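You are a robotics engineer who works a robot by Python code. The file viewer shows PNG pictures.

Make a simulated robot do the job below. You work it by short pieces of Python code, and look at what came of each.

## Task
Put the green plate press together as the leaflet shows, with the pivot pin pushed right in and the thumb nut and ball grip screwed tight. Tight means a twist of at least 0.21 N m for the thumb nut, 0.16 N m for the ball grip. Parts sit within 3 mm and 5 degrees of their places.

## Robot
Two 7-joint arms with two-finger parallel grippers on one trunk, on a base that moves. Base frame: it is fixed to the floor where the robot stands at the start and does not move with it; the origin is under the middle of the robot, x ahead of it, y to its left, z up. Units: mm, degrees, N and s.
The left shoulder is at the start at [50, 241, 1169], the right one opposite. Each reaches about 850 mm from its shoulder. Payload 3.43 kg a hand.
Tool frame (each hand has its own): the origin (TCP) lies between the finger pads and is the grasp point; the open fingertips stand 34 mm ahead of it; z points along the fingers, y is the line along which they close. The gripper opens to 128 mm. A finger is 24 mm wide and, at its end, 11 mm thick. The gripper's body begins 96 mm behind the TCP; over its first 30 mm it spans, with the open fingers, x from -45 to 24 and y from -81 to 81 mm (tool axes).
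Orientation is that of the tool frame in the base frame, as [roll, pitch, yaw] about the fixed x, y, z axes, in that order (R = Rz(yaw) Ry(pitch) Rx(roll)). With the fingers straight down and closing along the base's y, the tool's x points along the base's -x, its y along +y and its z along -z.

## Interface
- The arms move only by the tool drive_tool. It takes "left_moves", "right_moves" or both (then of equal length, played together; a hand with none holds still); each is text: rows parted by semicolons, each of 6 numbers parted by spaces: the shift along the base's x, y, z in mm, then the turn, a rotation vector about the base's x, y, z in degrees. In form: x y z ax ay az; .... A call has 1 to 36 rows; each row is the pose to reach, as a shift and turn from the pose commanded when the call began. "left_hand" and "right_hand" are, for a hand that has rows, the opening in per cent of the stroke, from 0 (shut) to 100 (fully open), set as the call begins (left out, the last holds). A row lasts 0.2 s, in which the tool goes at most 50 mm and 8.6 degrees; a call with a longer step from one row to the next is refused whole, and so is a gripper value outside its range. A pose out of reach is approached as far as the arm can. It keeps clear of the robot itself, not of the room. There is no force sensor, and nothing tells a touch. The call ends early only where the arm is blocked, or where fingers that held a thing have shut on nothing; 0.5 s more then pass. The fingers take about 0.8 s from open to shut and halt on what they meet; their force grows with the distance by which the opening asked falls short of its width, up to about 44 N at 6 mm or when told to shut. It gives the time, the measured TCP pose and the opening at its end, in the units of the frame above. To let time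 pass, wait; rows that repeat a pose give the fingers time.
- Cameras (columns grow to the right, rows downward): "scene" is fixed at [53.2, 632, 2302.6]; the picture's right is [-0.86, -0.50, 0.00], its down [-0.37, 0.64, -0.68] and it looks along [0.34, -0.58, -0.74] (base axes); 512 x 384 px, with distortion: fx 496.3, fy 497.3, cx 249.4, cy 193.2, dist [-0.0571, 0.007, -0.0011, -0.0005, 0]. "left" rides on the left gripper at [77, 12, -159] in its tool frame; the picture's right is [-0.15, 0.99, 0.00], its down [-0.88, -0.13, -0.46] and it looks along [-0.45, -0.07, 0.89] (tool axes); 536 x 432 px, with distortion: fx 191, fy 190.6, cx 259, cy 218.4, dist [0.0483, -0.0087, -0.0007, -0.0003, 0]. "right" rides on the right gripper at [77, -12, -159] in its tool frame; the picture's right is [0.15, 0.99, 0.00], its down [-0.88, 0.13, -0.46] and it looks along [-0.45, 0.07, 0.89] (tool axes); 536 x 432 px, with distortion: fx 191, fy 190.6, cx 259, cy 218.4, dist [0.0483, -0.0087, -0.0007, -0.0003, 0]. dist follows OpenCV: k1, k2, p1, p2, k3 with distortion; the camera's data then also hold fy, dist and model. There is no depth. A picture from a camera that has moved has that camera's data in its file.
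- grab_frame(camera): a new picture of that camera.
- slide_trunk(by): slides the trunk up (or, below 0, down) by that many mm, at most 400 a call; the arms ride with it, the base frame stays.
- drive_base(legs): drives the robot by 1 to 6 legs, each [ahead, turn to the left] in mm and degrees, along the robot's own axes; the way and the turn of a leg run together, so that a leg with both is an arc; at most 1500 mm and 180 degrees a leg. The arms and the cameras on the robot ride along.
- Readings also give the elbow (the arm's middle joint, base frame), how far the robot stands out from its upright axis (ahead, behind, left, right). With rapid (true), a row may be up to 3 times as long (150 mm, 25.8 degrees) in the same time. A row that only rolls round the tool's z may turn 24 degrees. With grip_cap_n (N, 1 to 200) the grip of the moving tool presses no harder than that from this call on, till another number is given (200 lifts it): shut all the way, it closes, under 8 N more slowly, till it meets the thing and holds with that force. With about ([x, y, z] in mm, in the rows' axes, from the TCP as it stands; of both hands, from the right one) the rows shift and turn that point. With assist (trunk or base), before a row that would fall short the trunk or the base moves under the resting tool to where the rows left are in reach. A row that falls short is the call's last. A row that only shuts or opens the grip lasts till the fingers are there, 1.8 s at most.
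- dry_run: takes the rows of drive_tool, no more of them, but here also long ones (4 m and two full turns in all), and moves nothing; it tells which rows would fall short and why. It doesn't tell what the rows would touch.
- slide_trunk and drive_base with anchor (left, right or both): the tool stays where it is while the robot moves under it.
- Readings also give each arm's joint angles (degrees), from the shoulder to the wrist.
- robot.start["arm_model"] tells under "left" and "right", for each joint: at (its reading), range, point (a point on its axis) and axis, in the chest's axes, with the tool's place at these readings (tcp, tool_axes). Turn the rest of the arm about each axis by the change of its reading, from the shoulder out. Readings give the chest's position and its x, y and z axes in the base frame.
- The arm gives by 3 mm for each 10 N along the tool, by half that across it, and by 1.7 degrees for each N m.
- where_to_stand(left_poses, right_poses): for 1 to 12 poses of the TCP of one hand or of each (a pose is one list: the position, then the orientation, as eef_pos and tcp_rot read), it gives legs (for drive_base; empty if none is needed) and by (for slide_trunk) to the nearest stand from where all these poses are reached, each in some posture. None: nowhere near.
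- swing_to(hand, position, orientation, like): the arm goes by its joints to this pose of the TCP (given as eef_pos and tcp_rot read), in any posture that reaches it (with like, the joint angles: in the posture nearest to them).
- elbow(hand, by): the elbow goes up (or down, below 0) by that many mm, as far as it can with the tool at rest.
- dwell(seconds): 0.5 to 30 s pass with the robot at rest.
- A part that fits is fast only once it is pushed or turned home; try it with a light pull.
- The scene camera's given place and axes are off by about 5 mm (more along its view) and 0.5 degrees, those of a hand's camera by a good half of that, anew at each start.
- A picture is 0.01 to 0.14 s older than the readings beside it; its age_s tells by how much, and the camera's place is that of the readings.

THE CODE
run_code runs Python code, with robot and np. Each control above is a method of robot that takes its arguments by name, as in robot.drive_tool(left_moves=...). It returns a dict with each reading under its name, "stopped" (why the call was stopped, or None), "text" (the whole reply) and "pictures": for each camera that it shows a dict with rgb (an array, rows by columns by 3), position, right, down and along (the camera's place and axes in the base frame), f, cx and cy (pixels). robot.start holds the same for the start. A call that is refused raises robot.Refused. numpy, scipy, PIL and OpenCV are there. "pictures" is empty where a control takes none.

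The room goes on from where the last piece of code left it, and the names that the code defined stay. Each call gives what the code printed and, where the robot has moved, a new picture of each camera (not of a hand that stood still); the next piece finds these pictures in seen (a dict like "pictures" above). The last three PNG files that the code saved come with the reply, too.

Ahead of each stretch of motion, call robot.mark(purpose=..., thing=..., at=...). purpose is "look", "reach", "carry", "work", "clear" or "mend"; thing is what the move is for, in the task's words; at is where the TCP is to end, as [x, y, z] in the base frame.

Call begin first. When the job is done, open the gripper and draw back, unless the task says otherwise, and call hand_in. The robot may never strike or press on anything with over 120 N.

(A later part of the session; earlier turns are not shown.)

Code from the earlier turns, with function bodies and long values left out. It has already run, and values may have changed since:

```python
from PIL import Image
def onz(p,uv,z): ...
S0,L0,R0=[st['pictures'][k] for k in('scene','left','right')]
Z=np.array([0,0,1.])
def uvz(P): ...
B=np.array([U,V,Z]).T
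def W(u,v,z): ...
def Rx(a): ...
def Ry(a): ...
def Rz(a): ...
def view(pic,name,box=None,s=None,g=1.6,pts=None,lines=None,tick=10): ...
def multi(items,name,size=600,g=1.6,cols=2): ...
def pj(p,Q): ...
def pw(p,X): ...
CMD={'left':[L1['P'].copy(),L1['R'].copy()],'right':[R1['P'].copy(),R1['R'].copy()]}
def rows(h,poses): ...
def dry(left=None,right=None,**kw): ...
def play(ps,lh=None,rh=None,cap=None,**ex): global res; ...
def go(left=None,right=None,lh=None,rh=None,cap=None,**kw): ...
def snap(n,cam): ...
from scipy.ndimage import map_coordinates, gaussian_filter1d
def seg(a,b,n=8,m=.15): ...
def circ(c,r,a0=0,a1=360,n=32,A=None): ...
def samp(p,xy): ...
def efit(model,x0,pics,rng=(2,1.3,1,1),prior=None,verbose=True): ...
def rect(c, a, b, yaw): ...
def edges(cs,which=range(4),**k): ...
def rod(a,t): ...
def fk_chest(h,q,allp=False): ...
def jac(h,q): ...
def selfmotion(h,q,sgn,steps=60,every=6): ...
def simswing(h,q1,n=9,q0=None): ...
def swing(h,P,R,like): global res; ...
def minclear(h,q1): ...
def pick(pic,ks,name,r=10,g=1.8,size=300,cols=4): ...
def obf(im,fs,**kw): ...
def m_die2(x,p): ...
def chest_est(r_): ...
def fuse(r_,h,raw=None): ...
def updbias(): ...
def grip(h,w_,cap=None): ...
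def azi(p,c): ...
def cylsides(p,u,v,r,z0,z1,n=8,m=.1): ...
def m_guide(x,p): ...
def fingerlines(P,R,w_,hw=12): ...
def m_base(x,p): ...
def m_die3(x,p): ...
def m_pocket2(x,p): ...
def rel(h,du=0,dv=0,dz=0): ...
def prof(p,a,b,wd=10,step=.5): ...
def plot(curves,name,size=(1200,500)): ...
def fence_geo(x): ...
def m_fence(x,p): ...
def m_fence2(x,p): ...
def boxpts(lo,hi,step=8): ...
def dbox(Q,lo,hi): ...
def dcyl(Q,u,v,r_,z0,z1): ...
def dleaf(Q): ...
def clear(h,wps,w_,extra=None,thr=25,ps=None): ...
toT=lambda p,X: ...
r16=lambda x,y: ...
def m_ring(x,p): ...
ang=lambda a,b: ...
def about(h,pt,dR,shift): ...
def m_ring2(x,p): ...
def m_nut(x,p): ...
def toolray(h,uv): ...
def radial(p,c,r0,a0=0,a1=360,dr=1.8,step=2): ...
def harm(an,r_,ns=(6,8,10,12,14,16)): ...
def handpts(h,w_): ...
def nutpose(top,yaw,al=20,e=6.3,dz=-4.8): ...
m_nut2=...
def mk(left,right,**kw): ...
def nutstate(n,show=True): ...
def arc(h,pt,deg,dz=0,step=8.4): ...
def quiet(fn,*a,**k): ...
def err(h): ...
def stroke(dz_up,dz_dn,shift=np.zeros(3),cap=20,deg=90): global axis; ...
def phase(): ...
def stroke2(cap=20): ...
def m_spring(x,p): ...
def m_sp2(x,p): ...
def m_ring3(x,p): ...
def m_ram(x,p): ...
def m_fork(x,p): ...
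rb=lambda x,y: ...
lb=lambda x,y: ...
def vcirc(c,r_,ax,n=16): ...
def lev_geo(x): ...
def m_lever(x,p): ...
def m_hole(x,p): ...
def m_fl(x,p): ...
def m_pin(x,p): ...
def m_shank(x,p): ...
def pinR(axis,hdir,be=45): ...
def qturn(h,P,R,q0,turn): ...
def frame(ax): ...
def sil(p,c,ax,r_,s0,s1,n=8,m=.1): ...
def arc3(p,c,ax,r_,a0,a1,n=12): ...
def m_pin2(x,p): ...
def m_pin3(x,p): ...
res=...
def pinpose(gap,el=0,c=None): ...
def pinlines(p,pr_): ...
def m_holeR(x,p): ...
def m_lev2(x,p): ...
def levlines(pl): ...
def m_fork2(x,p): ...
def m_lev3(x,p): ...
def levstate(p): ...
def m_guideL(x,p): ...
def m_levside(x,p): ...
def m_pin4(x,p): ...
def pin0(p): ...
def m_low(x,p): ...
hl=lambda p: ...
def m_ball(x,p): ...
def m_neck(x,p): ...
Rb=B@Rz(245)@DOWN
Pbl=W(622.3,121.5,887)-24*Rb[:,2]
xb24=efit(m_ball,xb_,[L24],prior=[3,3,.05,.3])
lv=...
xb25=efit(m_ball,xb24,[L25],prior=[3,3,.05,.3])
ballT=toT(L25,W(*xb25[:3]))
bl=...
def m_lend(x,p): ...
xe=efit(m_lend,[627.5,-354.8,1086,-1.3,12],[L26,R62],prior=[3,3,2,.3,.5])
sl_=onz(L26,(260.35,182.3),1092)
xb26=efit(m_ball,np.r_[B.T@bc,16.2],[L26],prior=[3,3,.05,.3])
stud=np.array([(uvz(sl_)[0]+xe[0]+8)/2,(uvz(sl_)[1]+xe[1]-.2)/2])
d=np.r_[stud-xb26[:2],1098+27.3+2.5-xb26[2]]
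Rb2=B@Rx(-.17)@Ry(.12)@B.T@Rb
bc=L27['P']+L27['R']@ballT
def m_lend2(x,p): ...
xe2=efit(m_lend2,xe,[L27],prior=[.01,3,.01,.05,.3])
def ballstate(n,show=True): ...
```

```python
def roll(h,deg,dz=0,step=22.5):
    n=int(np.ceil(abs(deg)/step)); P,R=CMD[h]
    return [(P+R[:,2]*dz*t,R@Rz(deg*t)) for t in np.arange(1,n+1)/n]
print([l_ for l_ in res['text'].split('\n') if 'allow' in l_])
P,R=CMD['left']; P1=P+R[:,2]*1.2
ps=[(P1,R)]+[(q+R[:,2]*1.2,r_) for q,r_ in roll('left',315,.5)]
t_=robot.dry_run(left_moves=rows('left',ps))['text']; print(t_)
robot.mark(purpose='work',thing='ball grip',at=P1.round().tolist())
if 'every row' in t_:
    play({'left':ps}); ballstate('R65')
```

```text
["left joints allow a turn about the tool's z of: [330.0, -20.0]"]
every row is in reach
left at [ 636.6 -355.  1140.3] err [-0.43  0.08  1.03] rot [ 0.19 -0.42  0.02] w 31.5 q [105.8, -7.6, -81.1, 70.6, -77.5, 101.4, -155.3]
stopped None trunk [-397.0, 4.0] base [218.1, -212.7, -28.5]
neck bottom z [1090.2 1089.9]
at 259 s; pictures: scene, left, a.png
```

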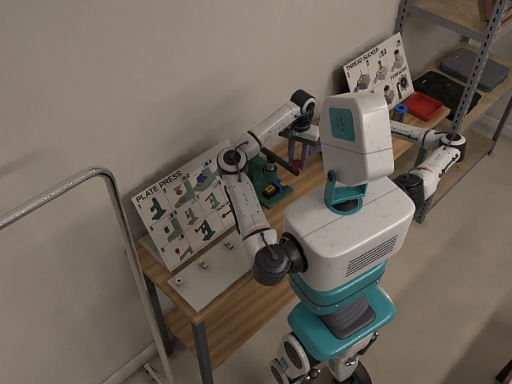

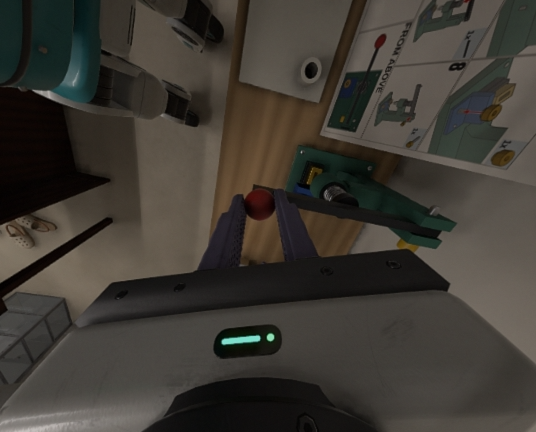

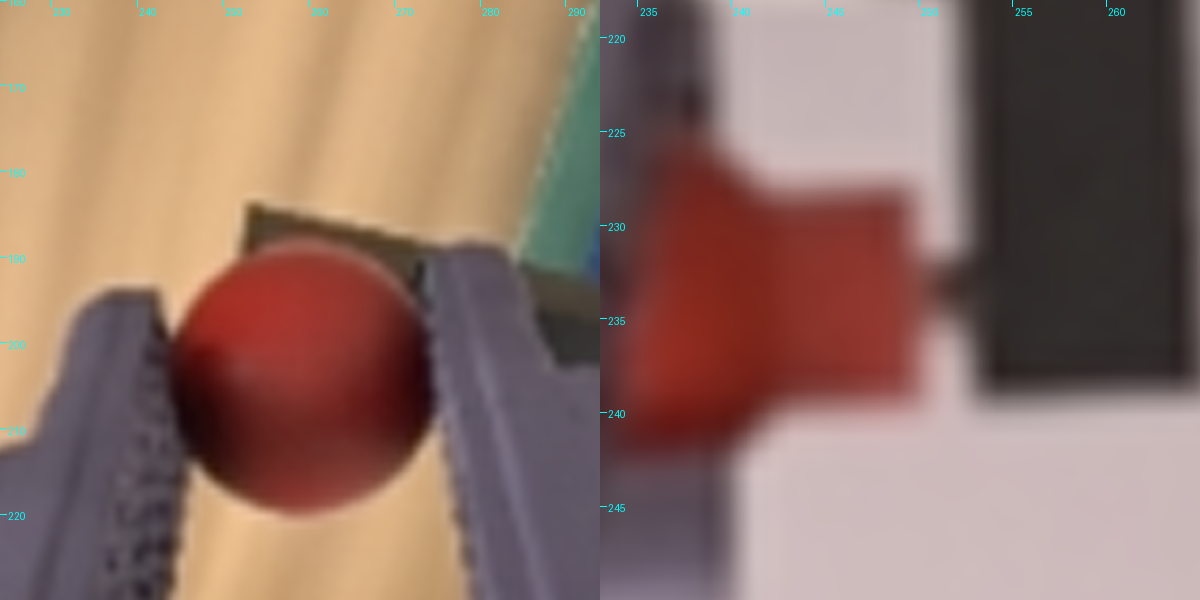

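```python
def bstroke(cap=30,dz=1.6):
    quiet(grip,'left',40); e0=err('left')
    quiet(play,{'left':roll('left',-315,-.5)}); e1=err('left')
    quiet(grip,'left',0,cap)
    quiet(play,{'left':roll('left',315,dz)}); e2=err('left')
    print('open',e0,'| start',e1,'| end',e2,res['left_width'],res['left_joint angles']); return e2
zs=[1090.05]
for i in range(2):
    e=bstroke(); zs.append(ballstate('R66'))
    if e[5]>.45: break
```

```text
open [-0.41  0.67  0.04 -0.07 -0.33 -0.03] | start [-0.37 -0.84  0.38 -0.12 -0.13  0.39] | end [-0.18  0.32  1.32  0.23 -0.36 -0.08] 32.0 [105.7, -7.6, -81.1, 70.6, -77.6, 101.4, -155.4]
neck bottom z [1089.7 1089.1]
open [-0.38  0.44  1.25 -0.2  -0.01 -0.02] | start [ 0.07 -0.23  0.75  0.18 -0.12  0.21] | end [-0.24  0.07  1.09  0.22 -0.37 -0.07] 31.6 [105.1, -7.7, -80.5, 70.6, -78.4, 101.8, -155.3]
neck bottom z [1088.4 1088. ]
at 277 s; pictures: scene, left, a.png
```

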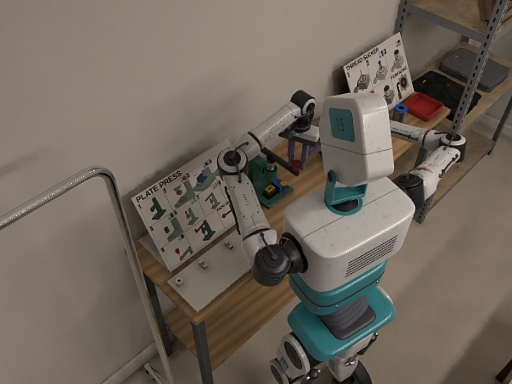

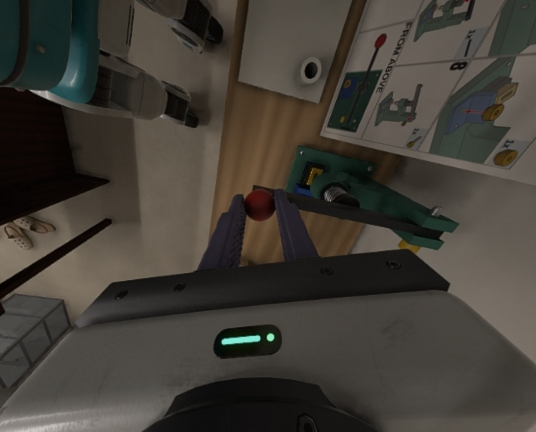

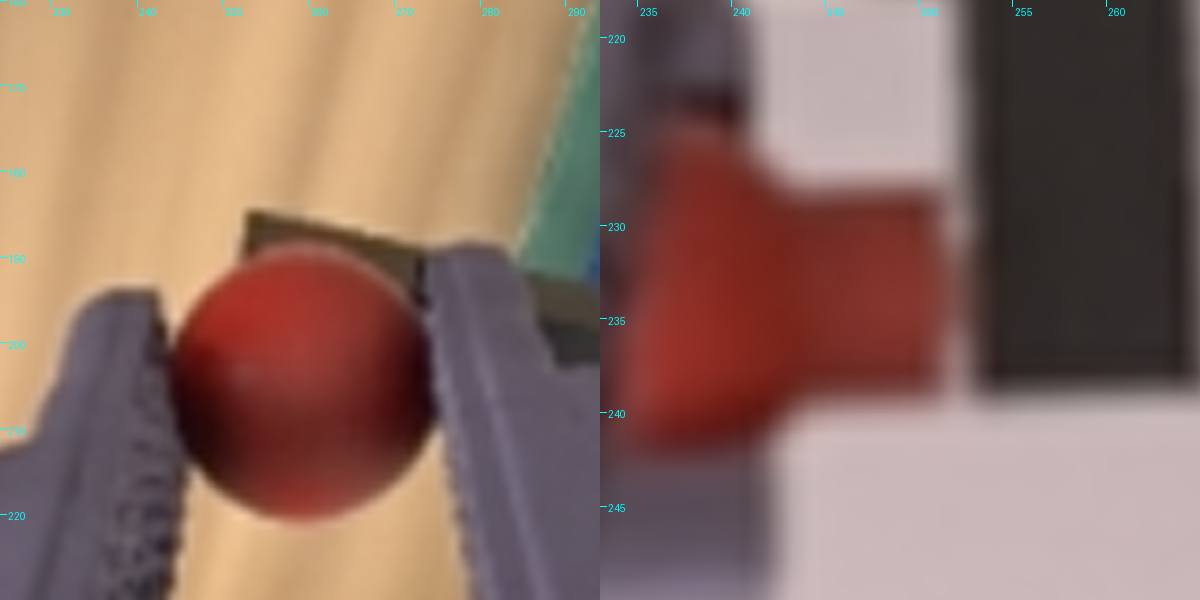

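```python
for i in range(2):
    e=bstroke(cap=32,dz=1.4); zs.append(ballstate('R67'))
    if e[5]>.25: break
```

```text
open [-0.33  0.37  0.71 -0.05  0.06 -0.01] | start [-0.72 -0.47  0.28 -0.08 -0.39  0.19] | end [-0.9  -0.65  0.22  0.16 -0.42 -0.2 ] 31.8 [104.7, -7.8, -80.3, 70.8, -78.8, 101.8, -155.2]
neck bottom z [1086.  1085.9]
open [-0.36 -0.34  0.01 -0.17 -0.05 -0.08] | start [-0.78 -0.23 -0.05 -0.09 -0.16  0.18] | end [ 0.96  0.72  1.1  -0.04 -0.03  0.83] 31.6 [104.8, -7.4, -80.6, 70.7, -78.3, 101.5, -154.6]
neck bottom z [1085.9 1086.5]
at 295 s; pictures: scene, a.png
```

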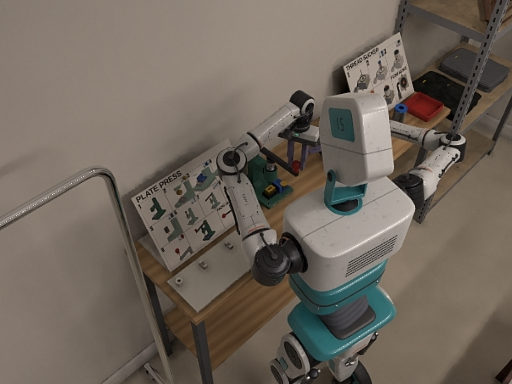

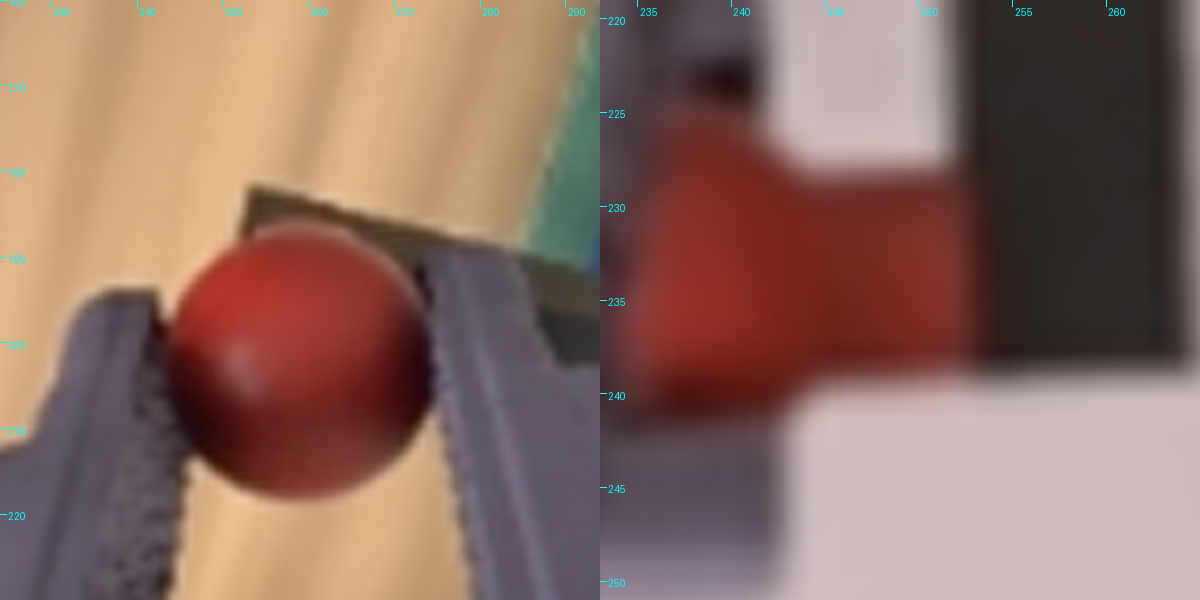

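```python
e2=err('left')
robot.mark(purpose='clear',thing='ball grip',at=W(600,-260,1235).round().tolist())
grip('left',60); e3=err('left'); print('load',e2-e3,'Nm',(e2-e3)[5]/1.7)
snap('R68','right')
wl=[(rel('left',0,3,45),None),(W(600,-260,1225),Rz(10)@CMD['left'][1])]; wr=[(rel('right',-15,-30,10),None)]
r_=dry(wl,wr)
if 'every row' in r_['text']:
    go(wl,wr,lh=128,rh=128)
    snap('L30','left');snap('R69','right');snap('S10','scene')
    view(R69,'a.png',(215,40,440,250),5,g=2.2); multi([(S10,pw(S10,W(740,-355,1000)),55,dict(g=1.5)),(L30,pw(L30,W(750,-360,1040)),110,dict(g=2))],'b.png')
    dif=np.abs(S10['rgb']/S10['rgb'].mean()-S0['rgb']/S0['rgb'].mean()).max(2); Image.fromarray(np.clip(dif*400,0,255).astype(np.uint8)).resize((1024,768)).save('c.png')
```

```text
left at [ 636.6 -355.6 1136. ] err [-0.42 -0.51  0.67] rot [ 0.05 -0.06 -0.02] w 59.9 q [104.8, -7.7, -80.6, 70.6, -78.3, 101.5, -155.3]
stopped None trunk [-397.0, 4.0] base [218.1, -212.7, -28.5]
load [ 1.38  1.23  0.44 -0.09  0.03  0.85] Nm 0.4982688361956964
every row is in reach
left at [ 600.8 -259.7 1226. ] err [0.77 0.34 1.03] rot [-0.23 -0.44  0.06] w 127.9 q [119.4, 8.6, -79.6, 89.2, -60.7, 103.3, -139.1]
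right at [ 651.4 -535.3 1103.7] err [ 1.39 -0.29  1.68] rot [-0.14 -0.05 -0.26] w 127.9 q [66.6, 78.6, -79.2, 89.5, -6.8, 65.3, -3.2]
stopped None trunk [-397.0, 4.0] base [218.1, -212.7, -28.5]
a.png origin 215 40 scale 5
at 297 s; pictures: scene, right, left, a.png, b.png, c.png
```

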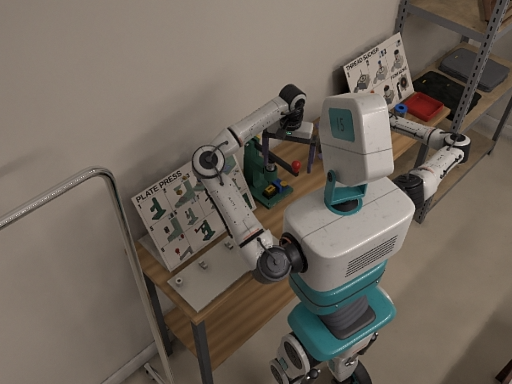

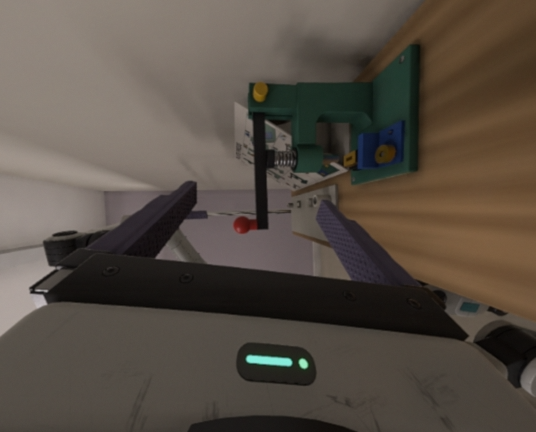

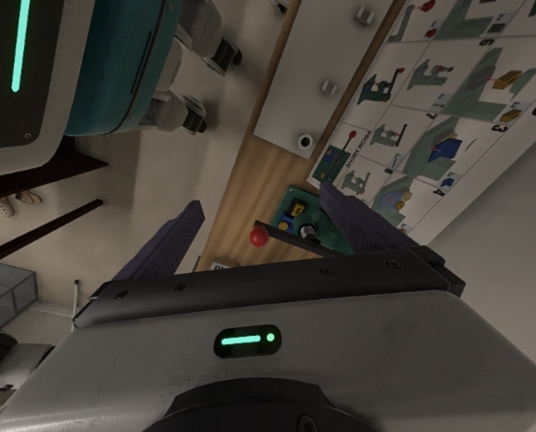

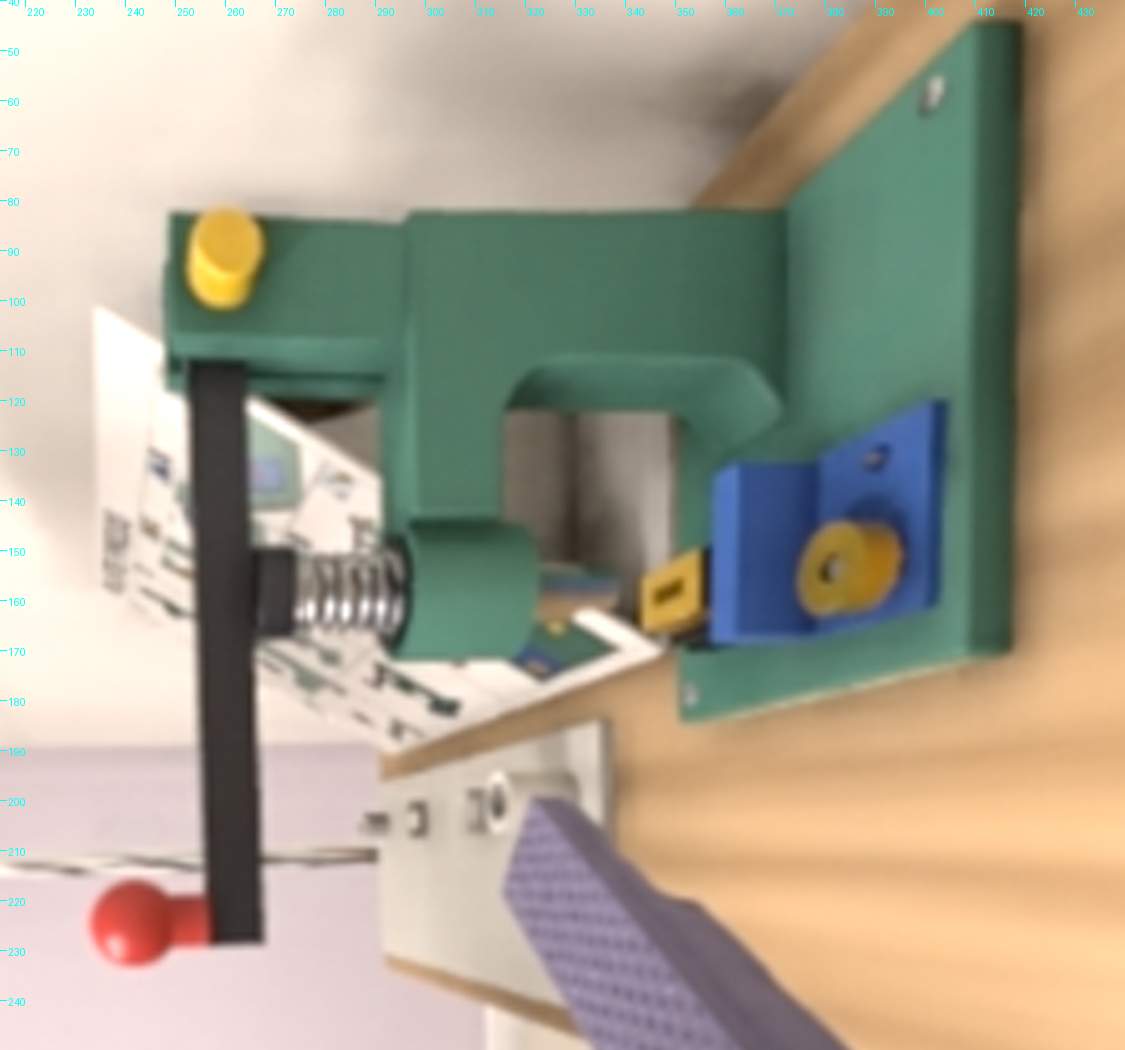

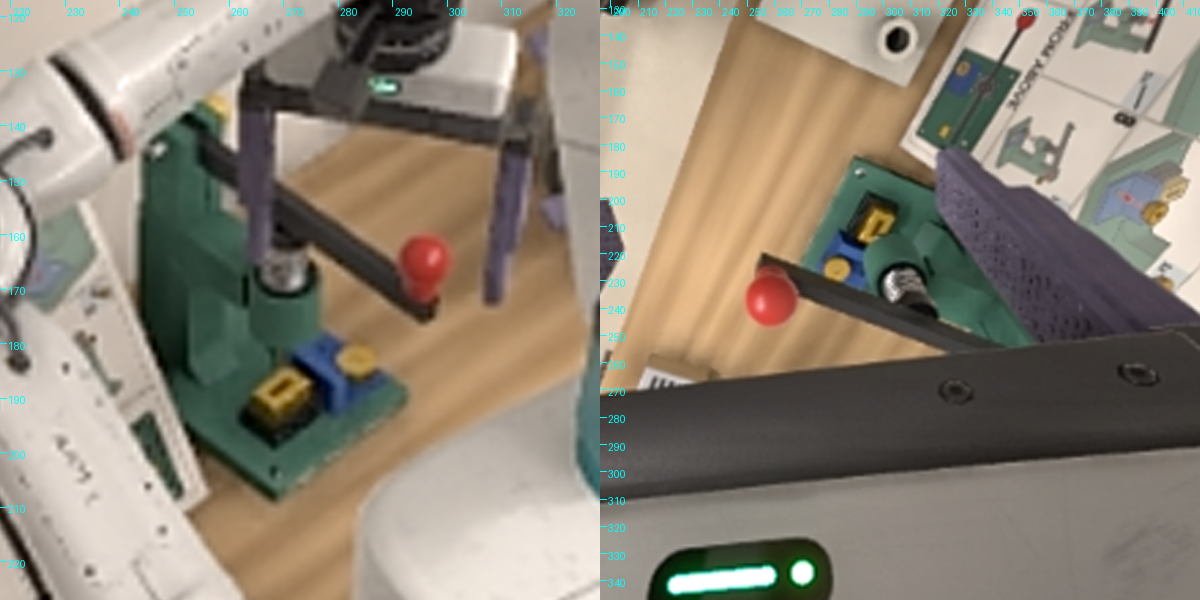

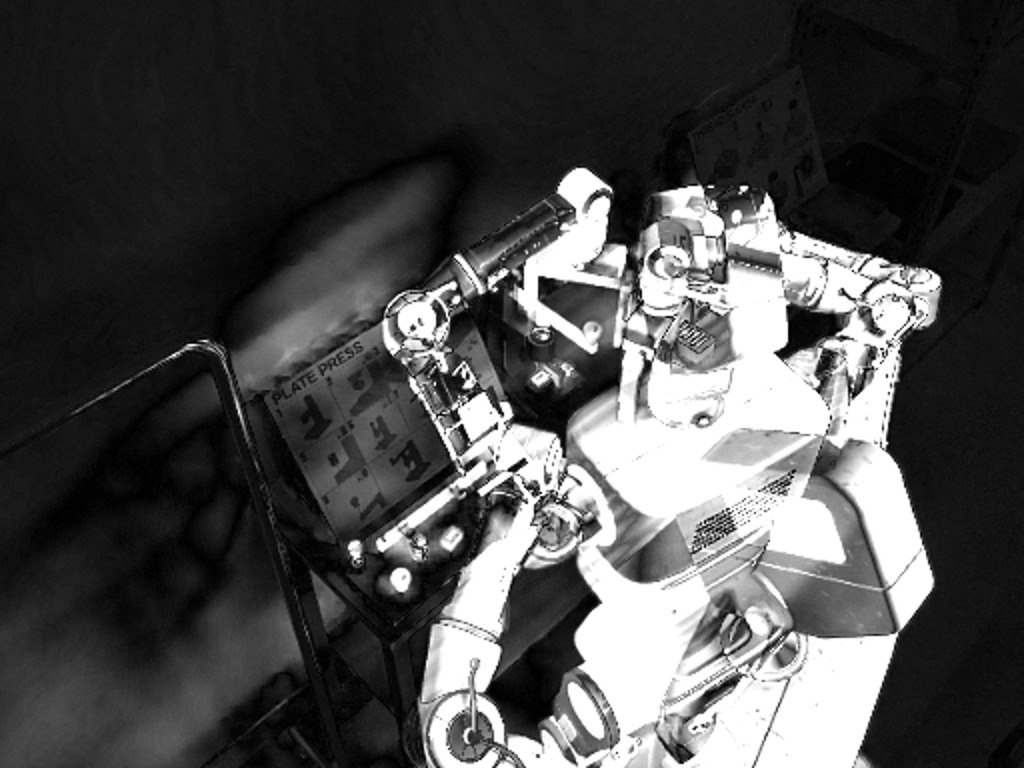

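```python
def m_dtop(x,p):
    u,v,z,yaw=x; return edges(rect((u,v,z),6.5,19.5,yaw))+edges(rect((u,v,z),21.8,35.8,yaw),[0,1,2])
efit(m_dtop,[757,-357.7,902,-1.3],[R69,L30,R61])
def m_rs(x,p):
    u,v,zt,zb=x; return sil(p,W(u,v,zb),Z,16.8,0,zt-zb,5,.25)+[arc3(p,W(u,v,zb),Z,16.8,-70,70),arc3(p,W(u,v,zt),Z,16.8,-60,60)]
xrs=efit(m_rs,[757,-357.9,1063.5,1051],[R69,R68],prior=[2,.1,3,3])
efit(m_nut2,[743.1,-423.5,891,13.8,4],[R69,R58,R37])
multi([(R68,pw(R68,W(757,-358,1040)),28,dict(lines=m_rs(xrs,R68),g=3)),(R68,pw(R68,W(757,-358,1040)),28,dict(g=3))],'a.png')
```

```text
['R69', 'L30', 'R61'] [ 756.12 -357.37  903.4    -1.73] +- [0.11 0.18 0.14 0.78] rms 0.24
['R69', 'R68'] [ 756.62 -357.89 1065.35 1051.99] +- [0.16 0.1  0.16 0.17] rms 0.33
['R69', 'R58', 'R37'] [ 742.53 -423.42  890.91   13.99    4.21] +- [0.06 0.07 0.13 0.05 0.06] rms 0.34
at 297 s; pictures: a.png
```

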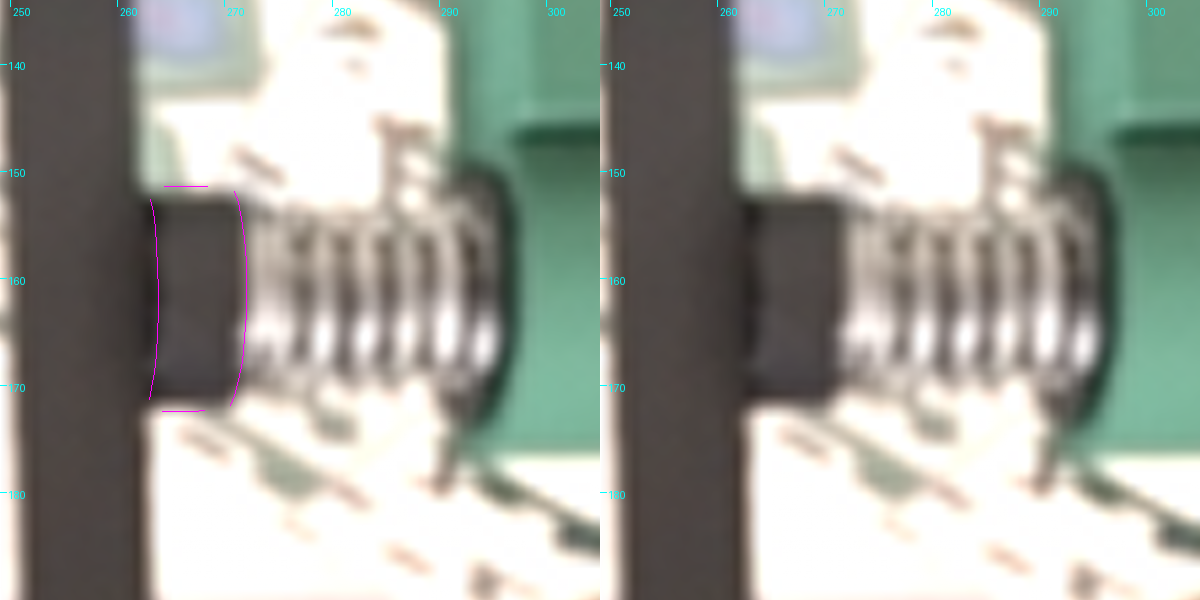

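Request:
hand_in()

```text
Handed in.
```

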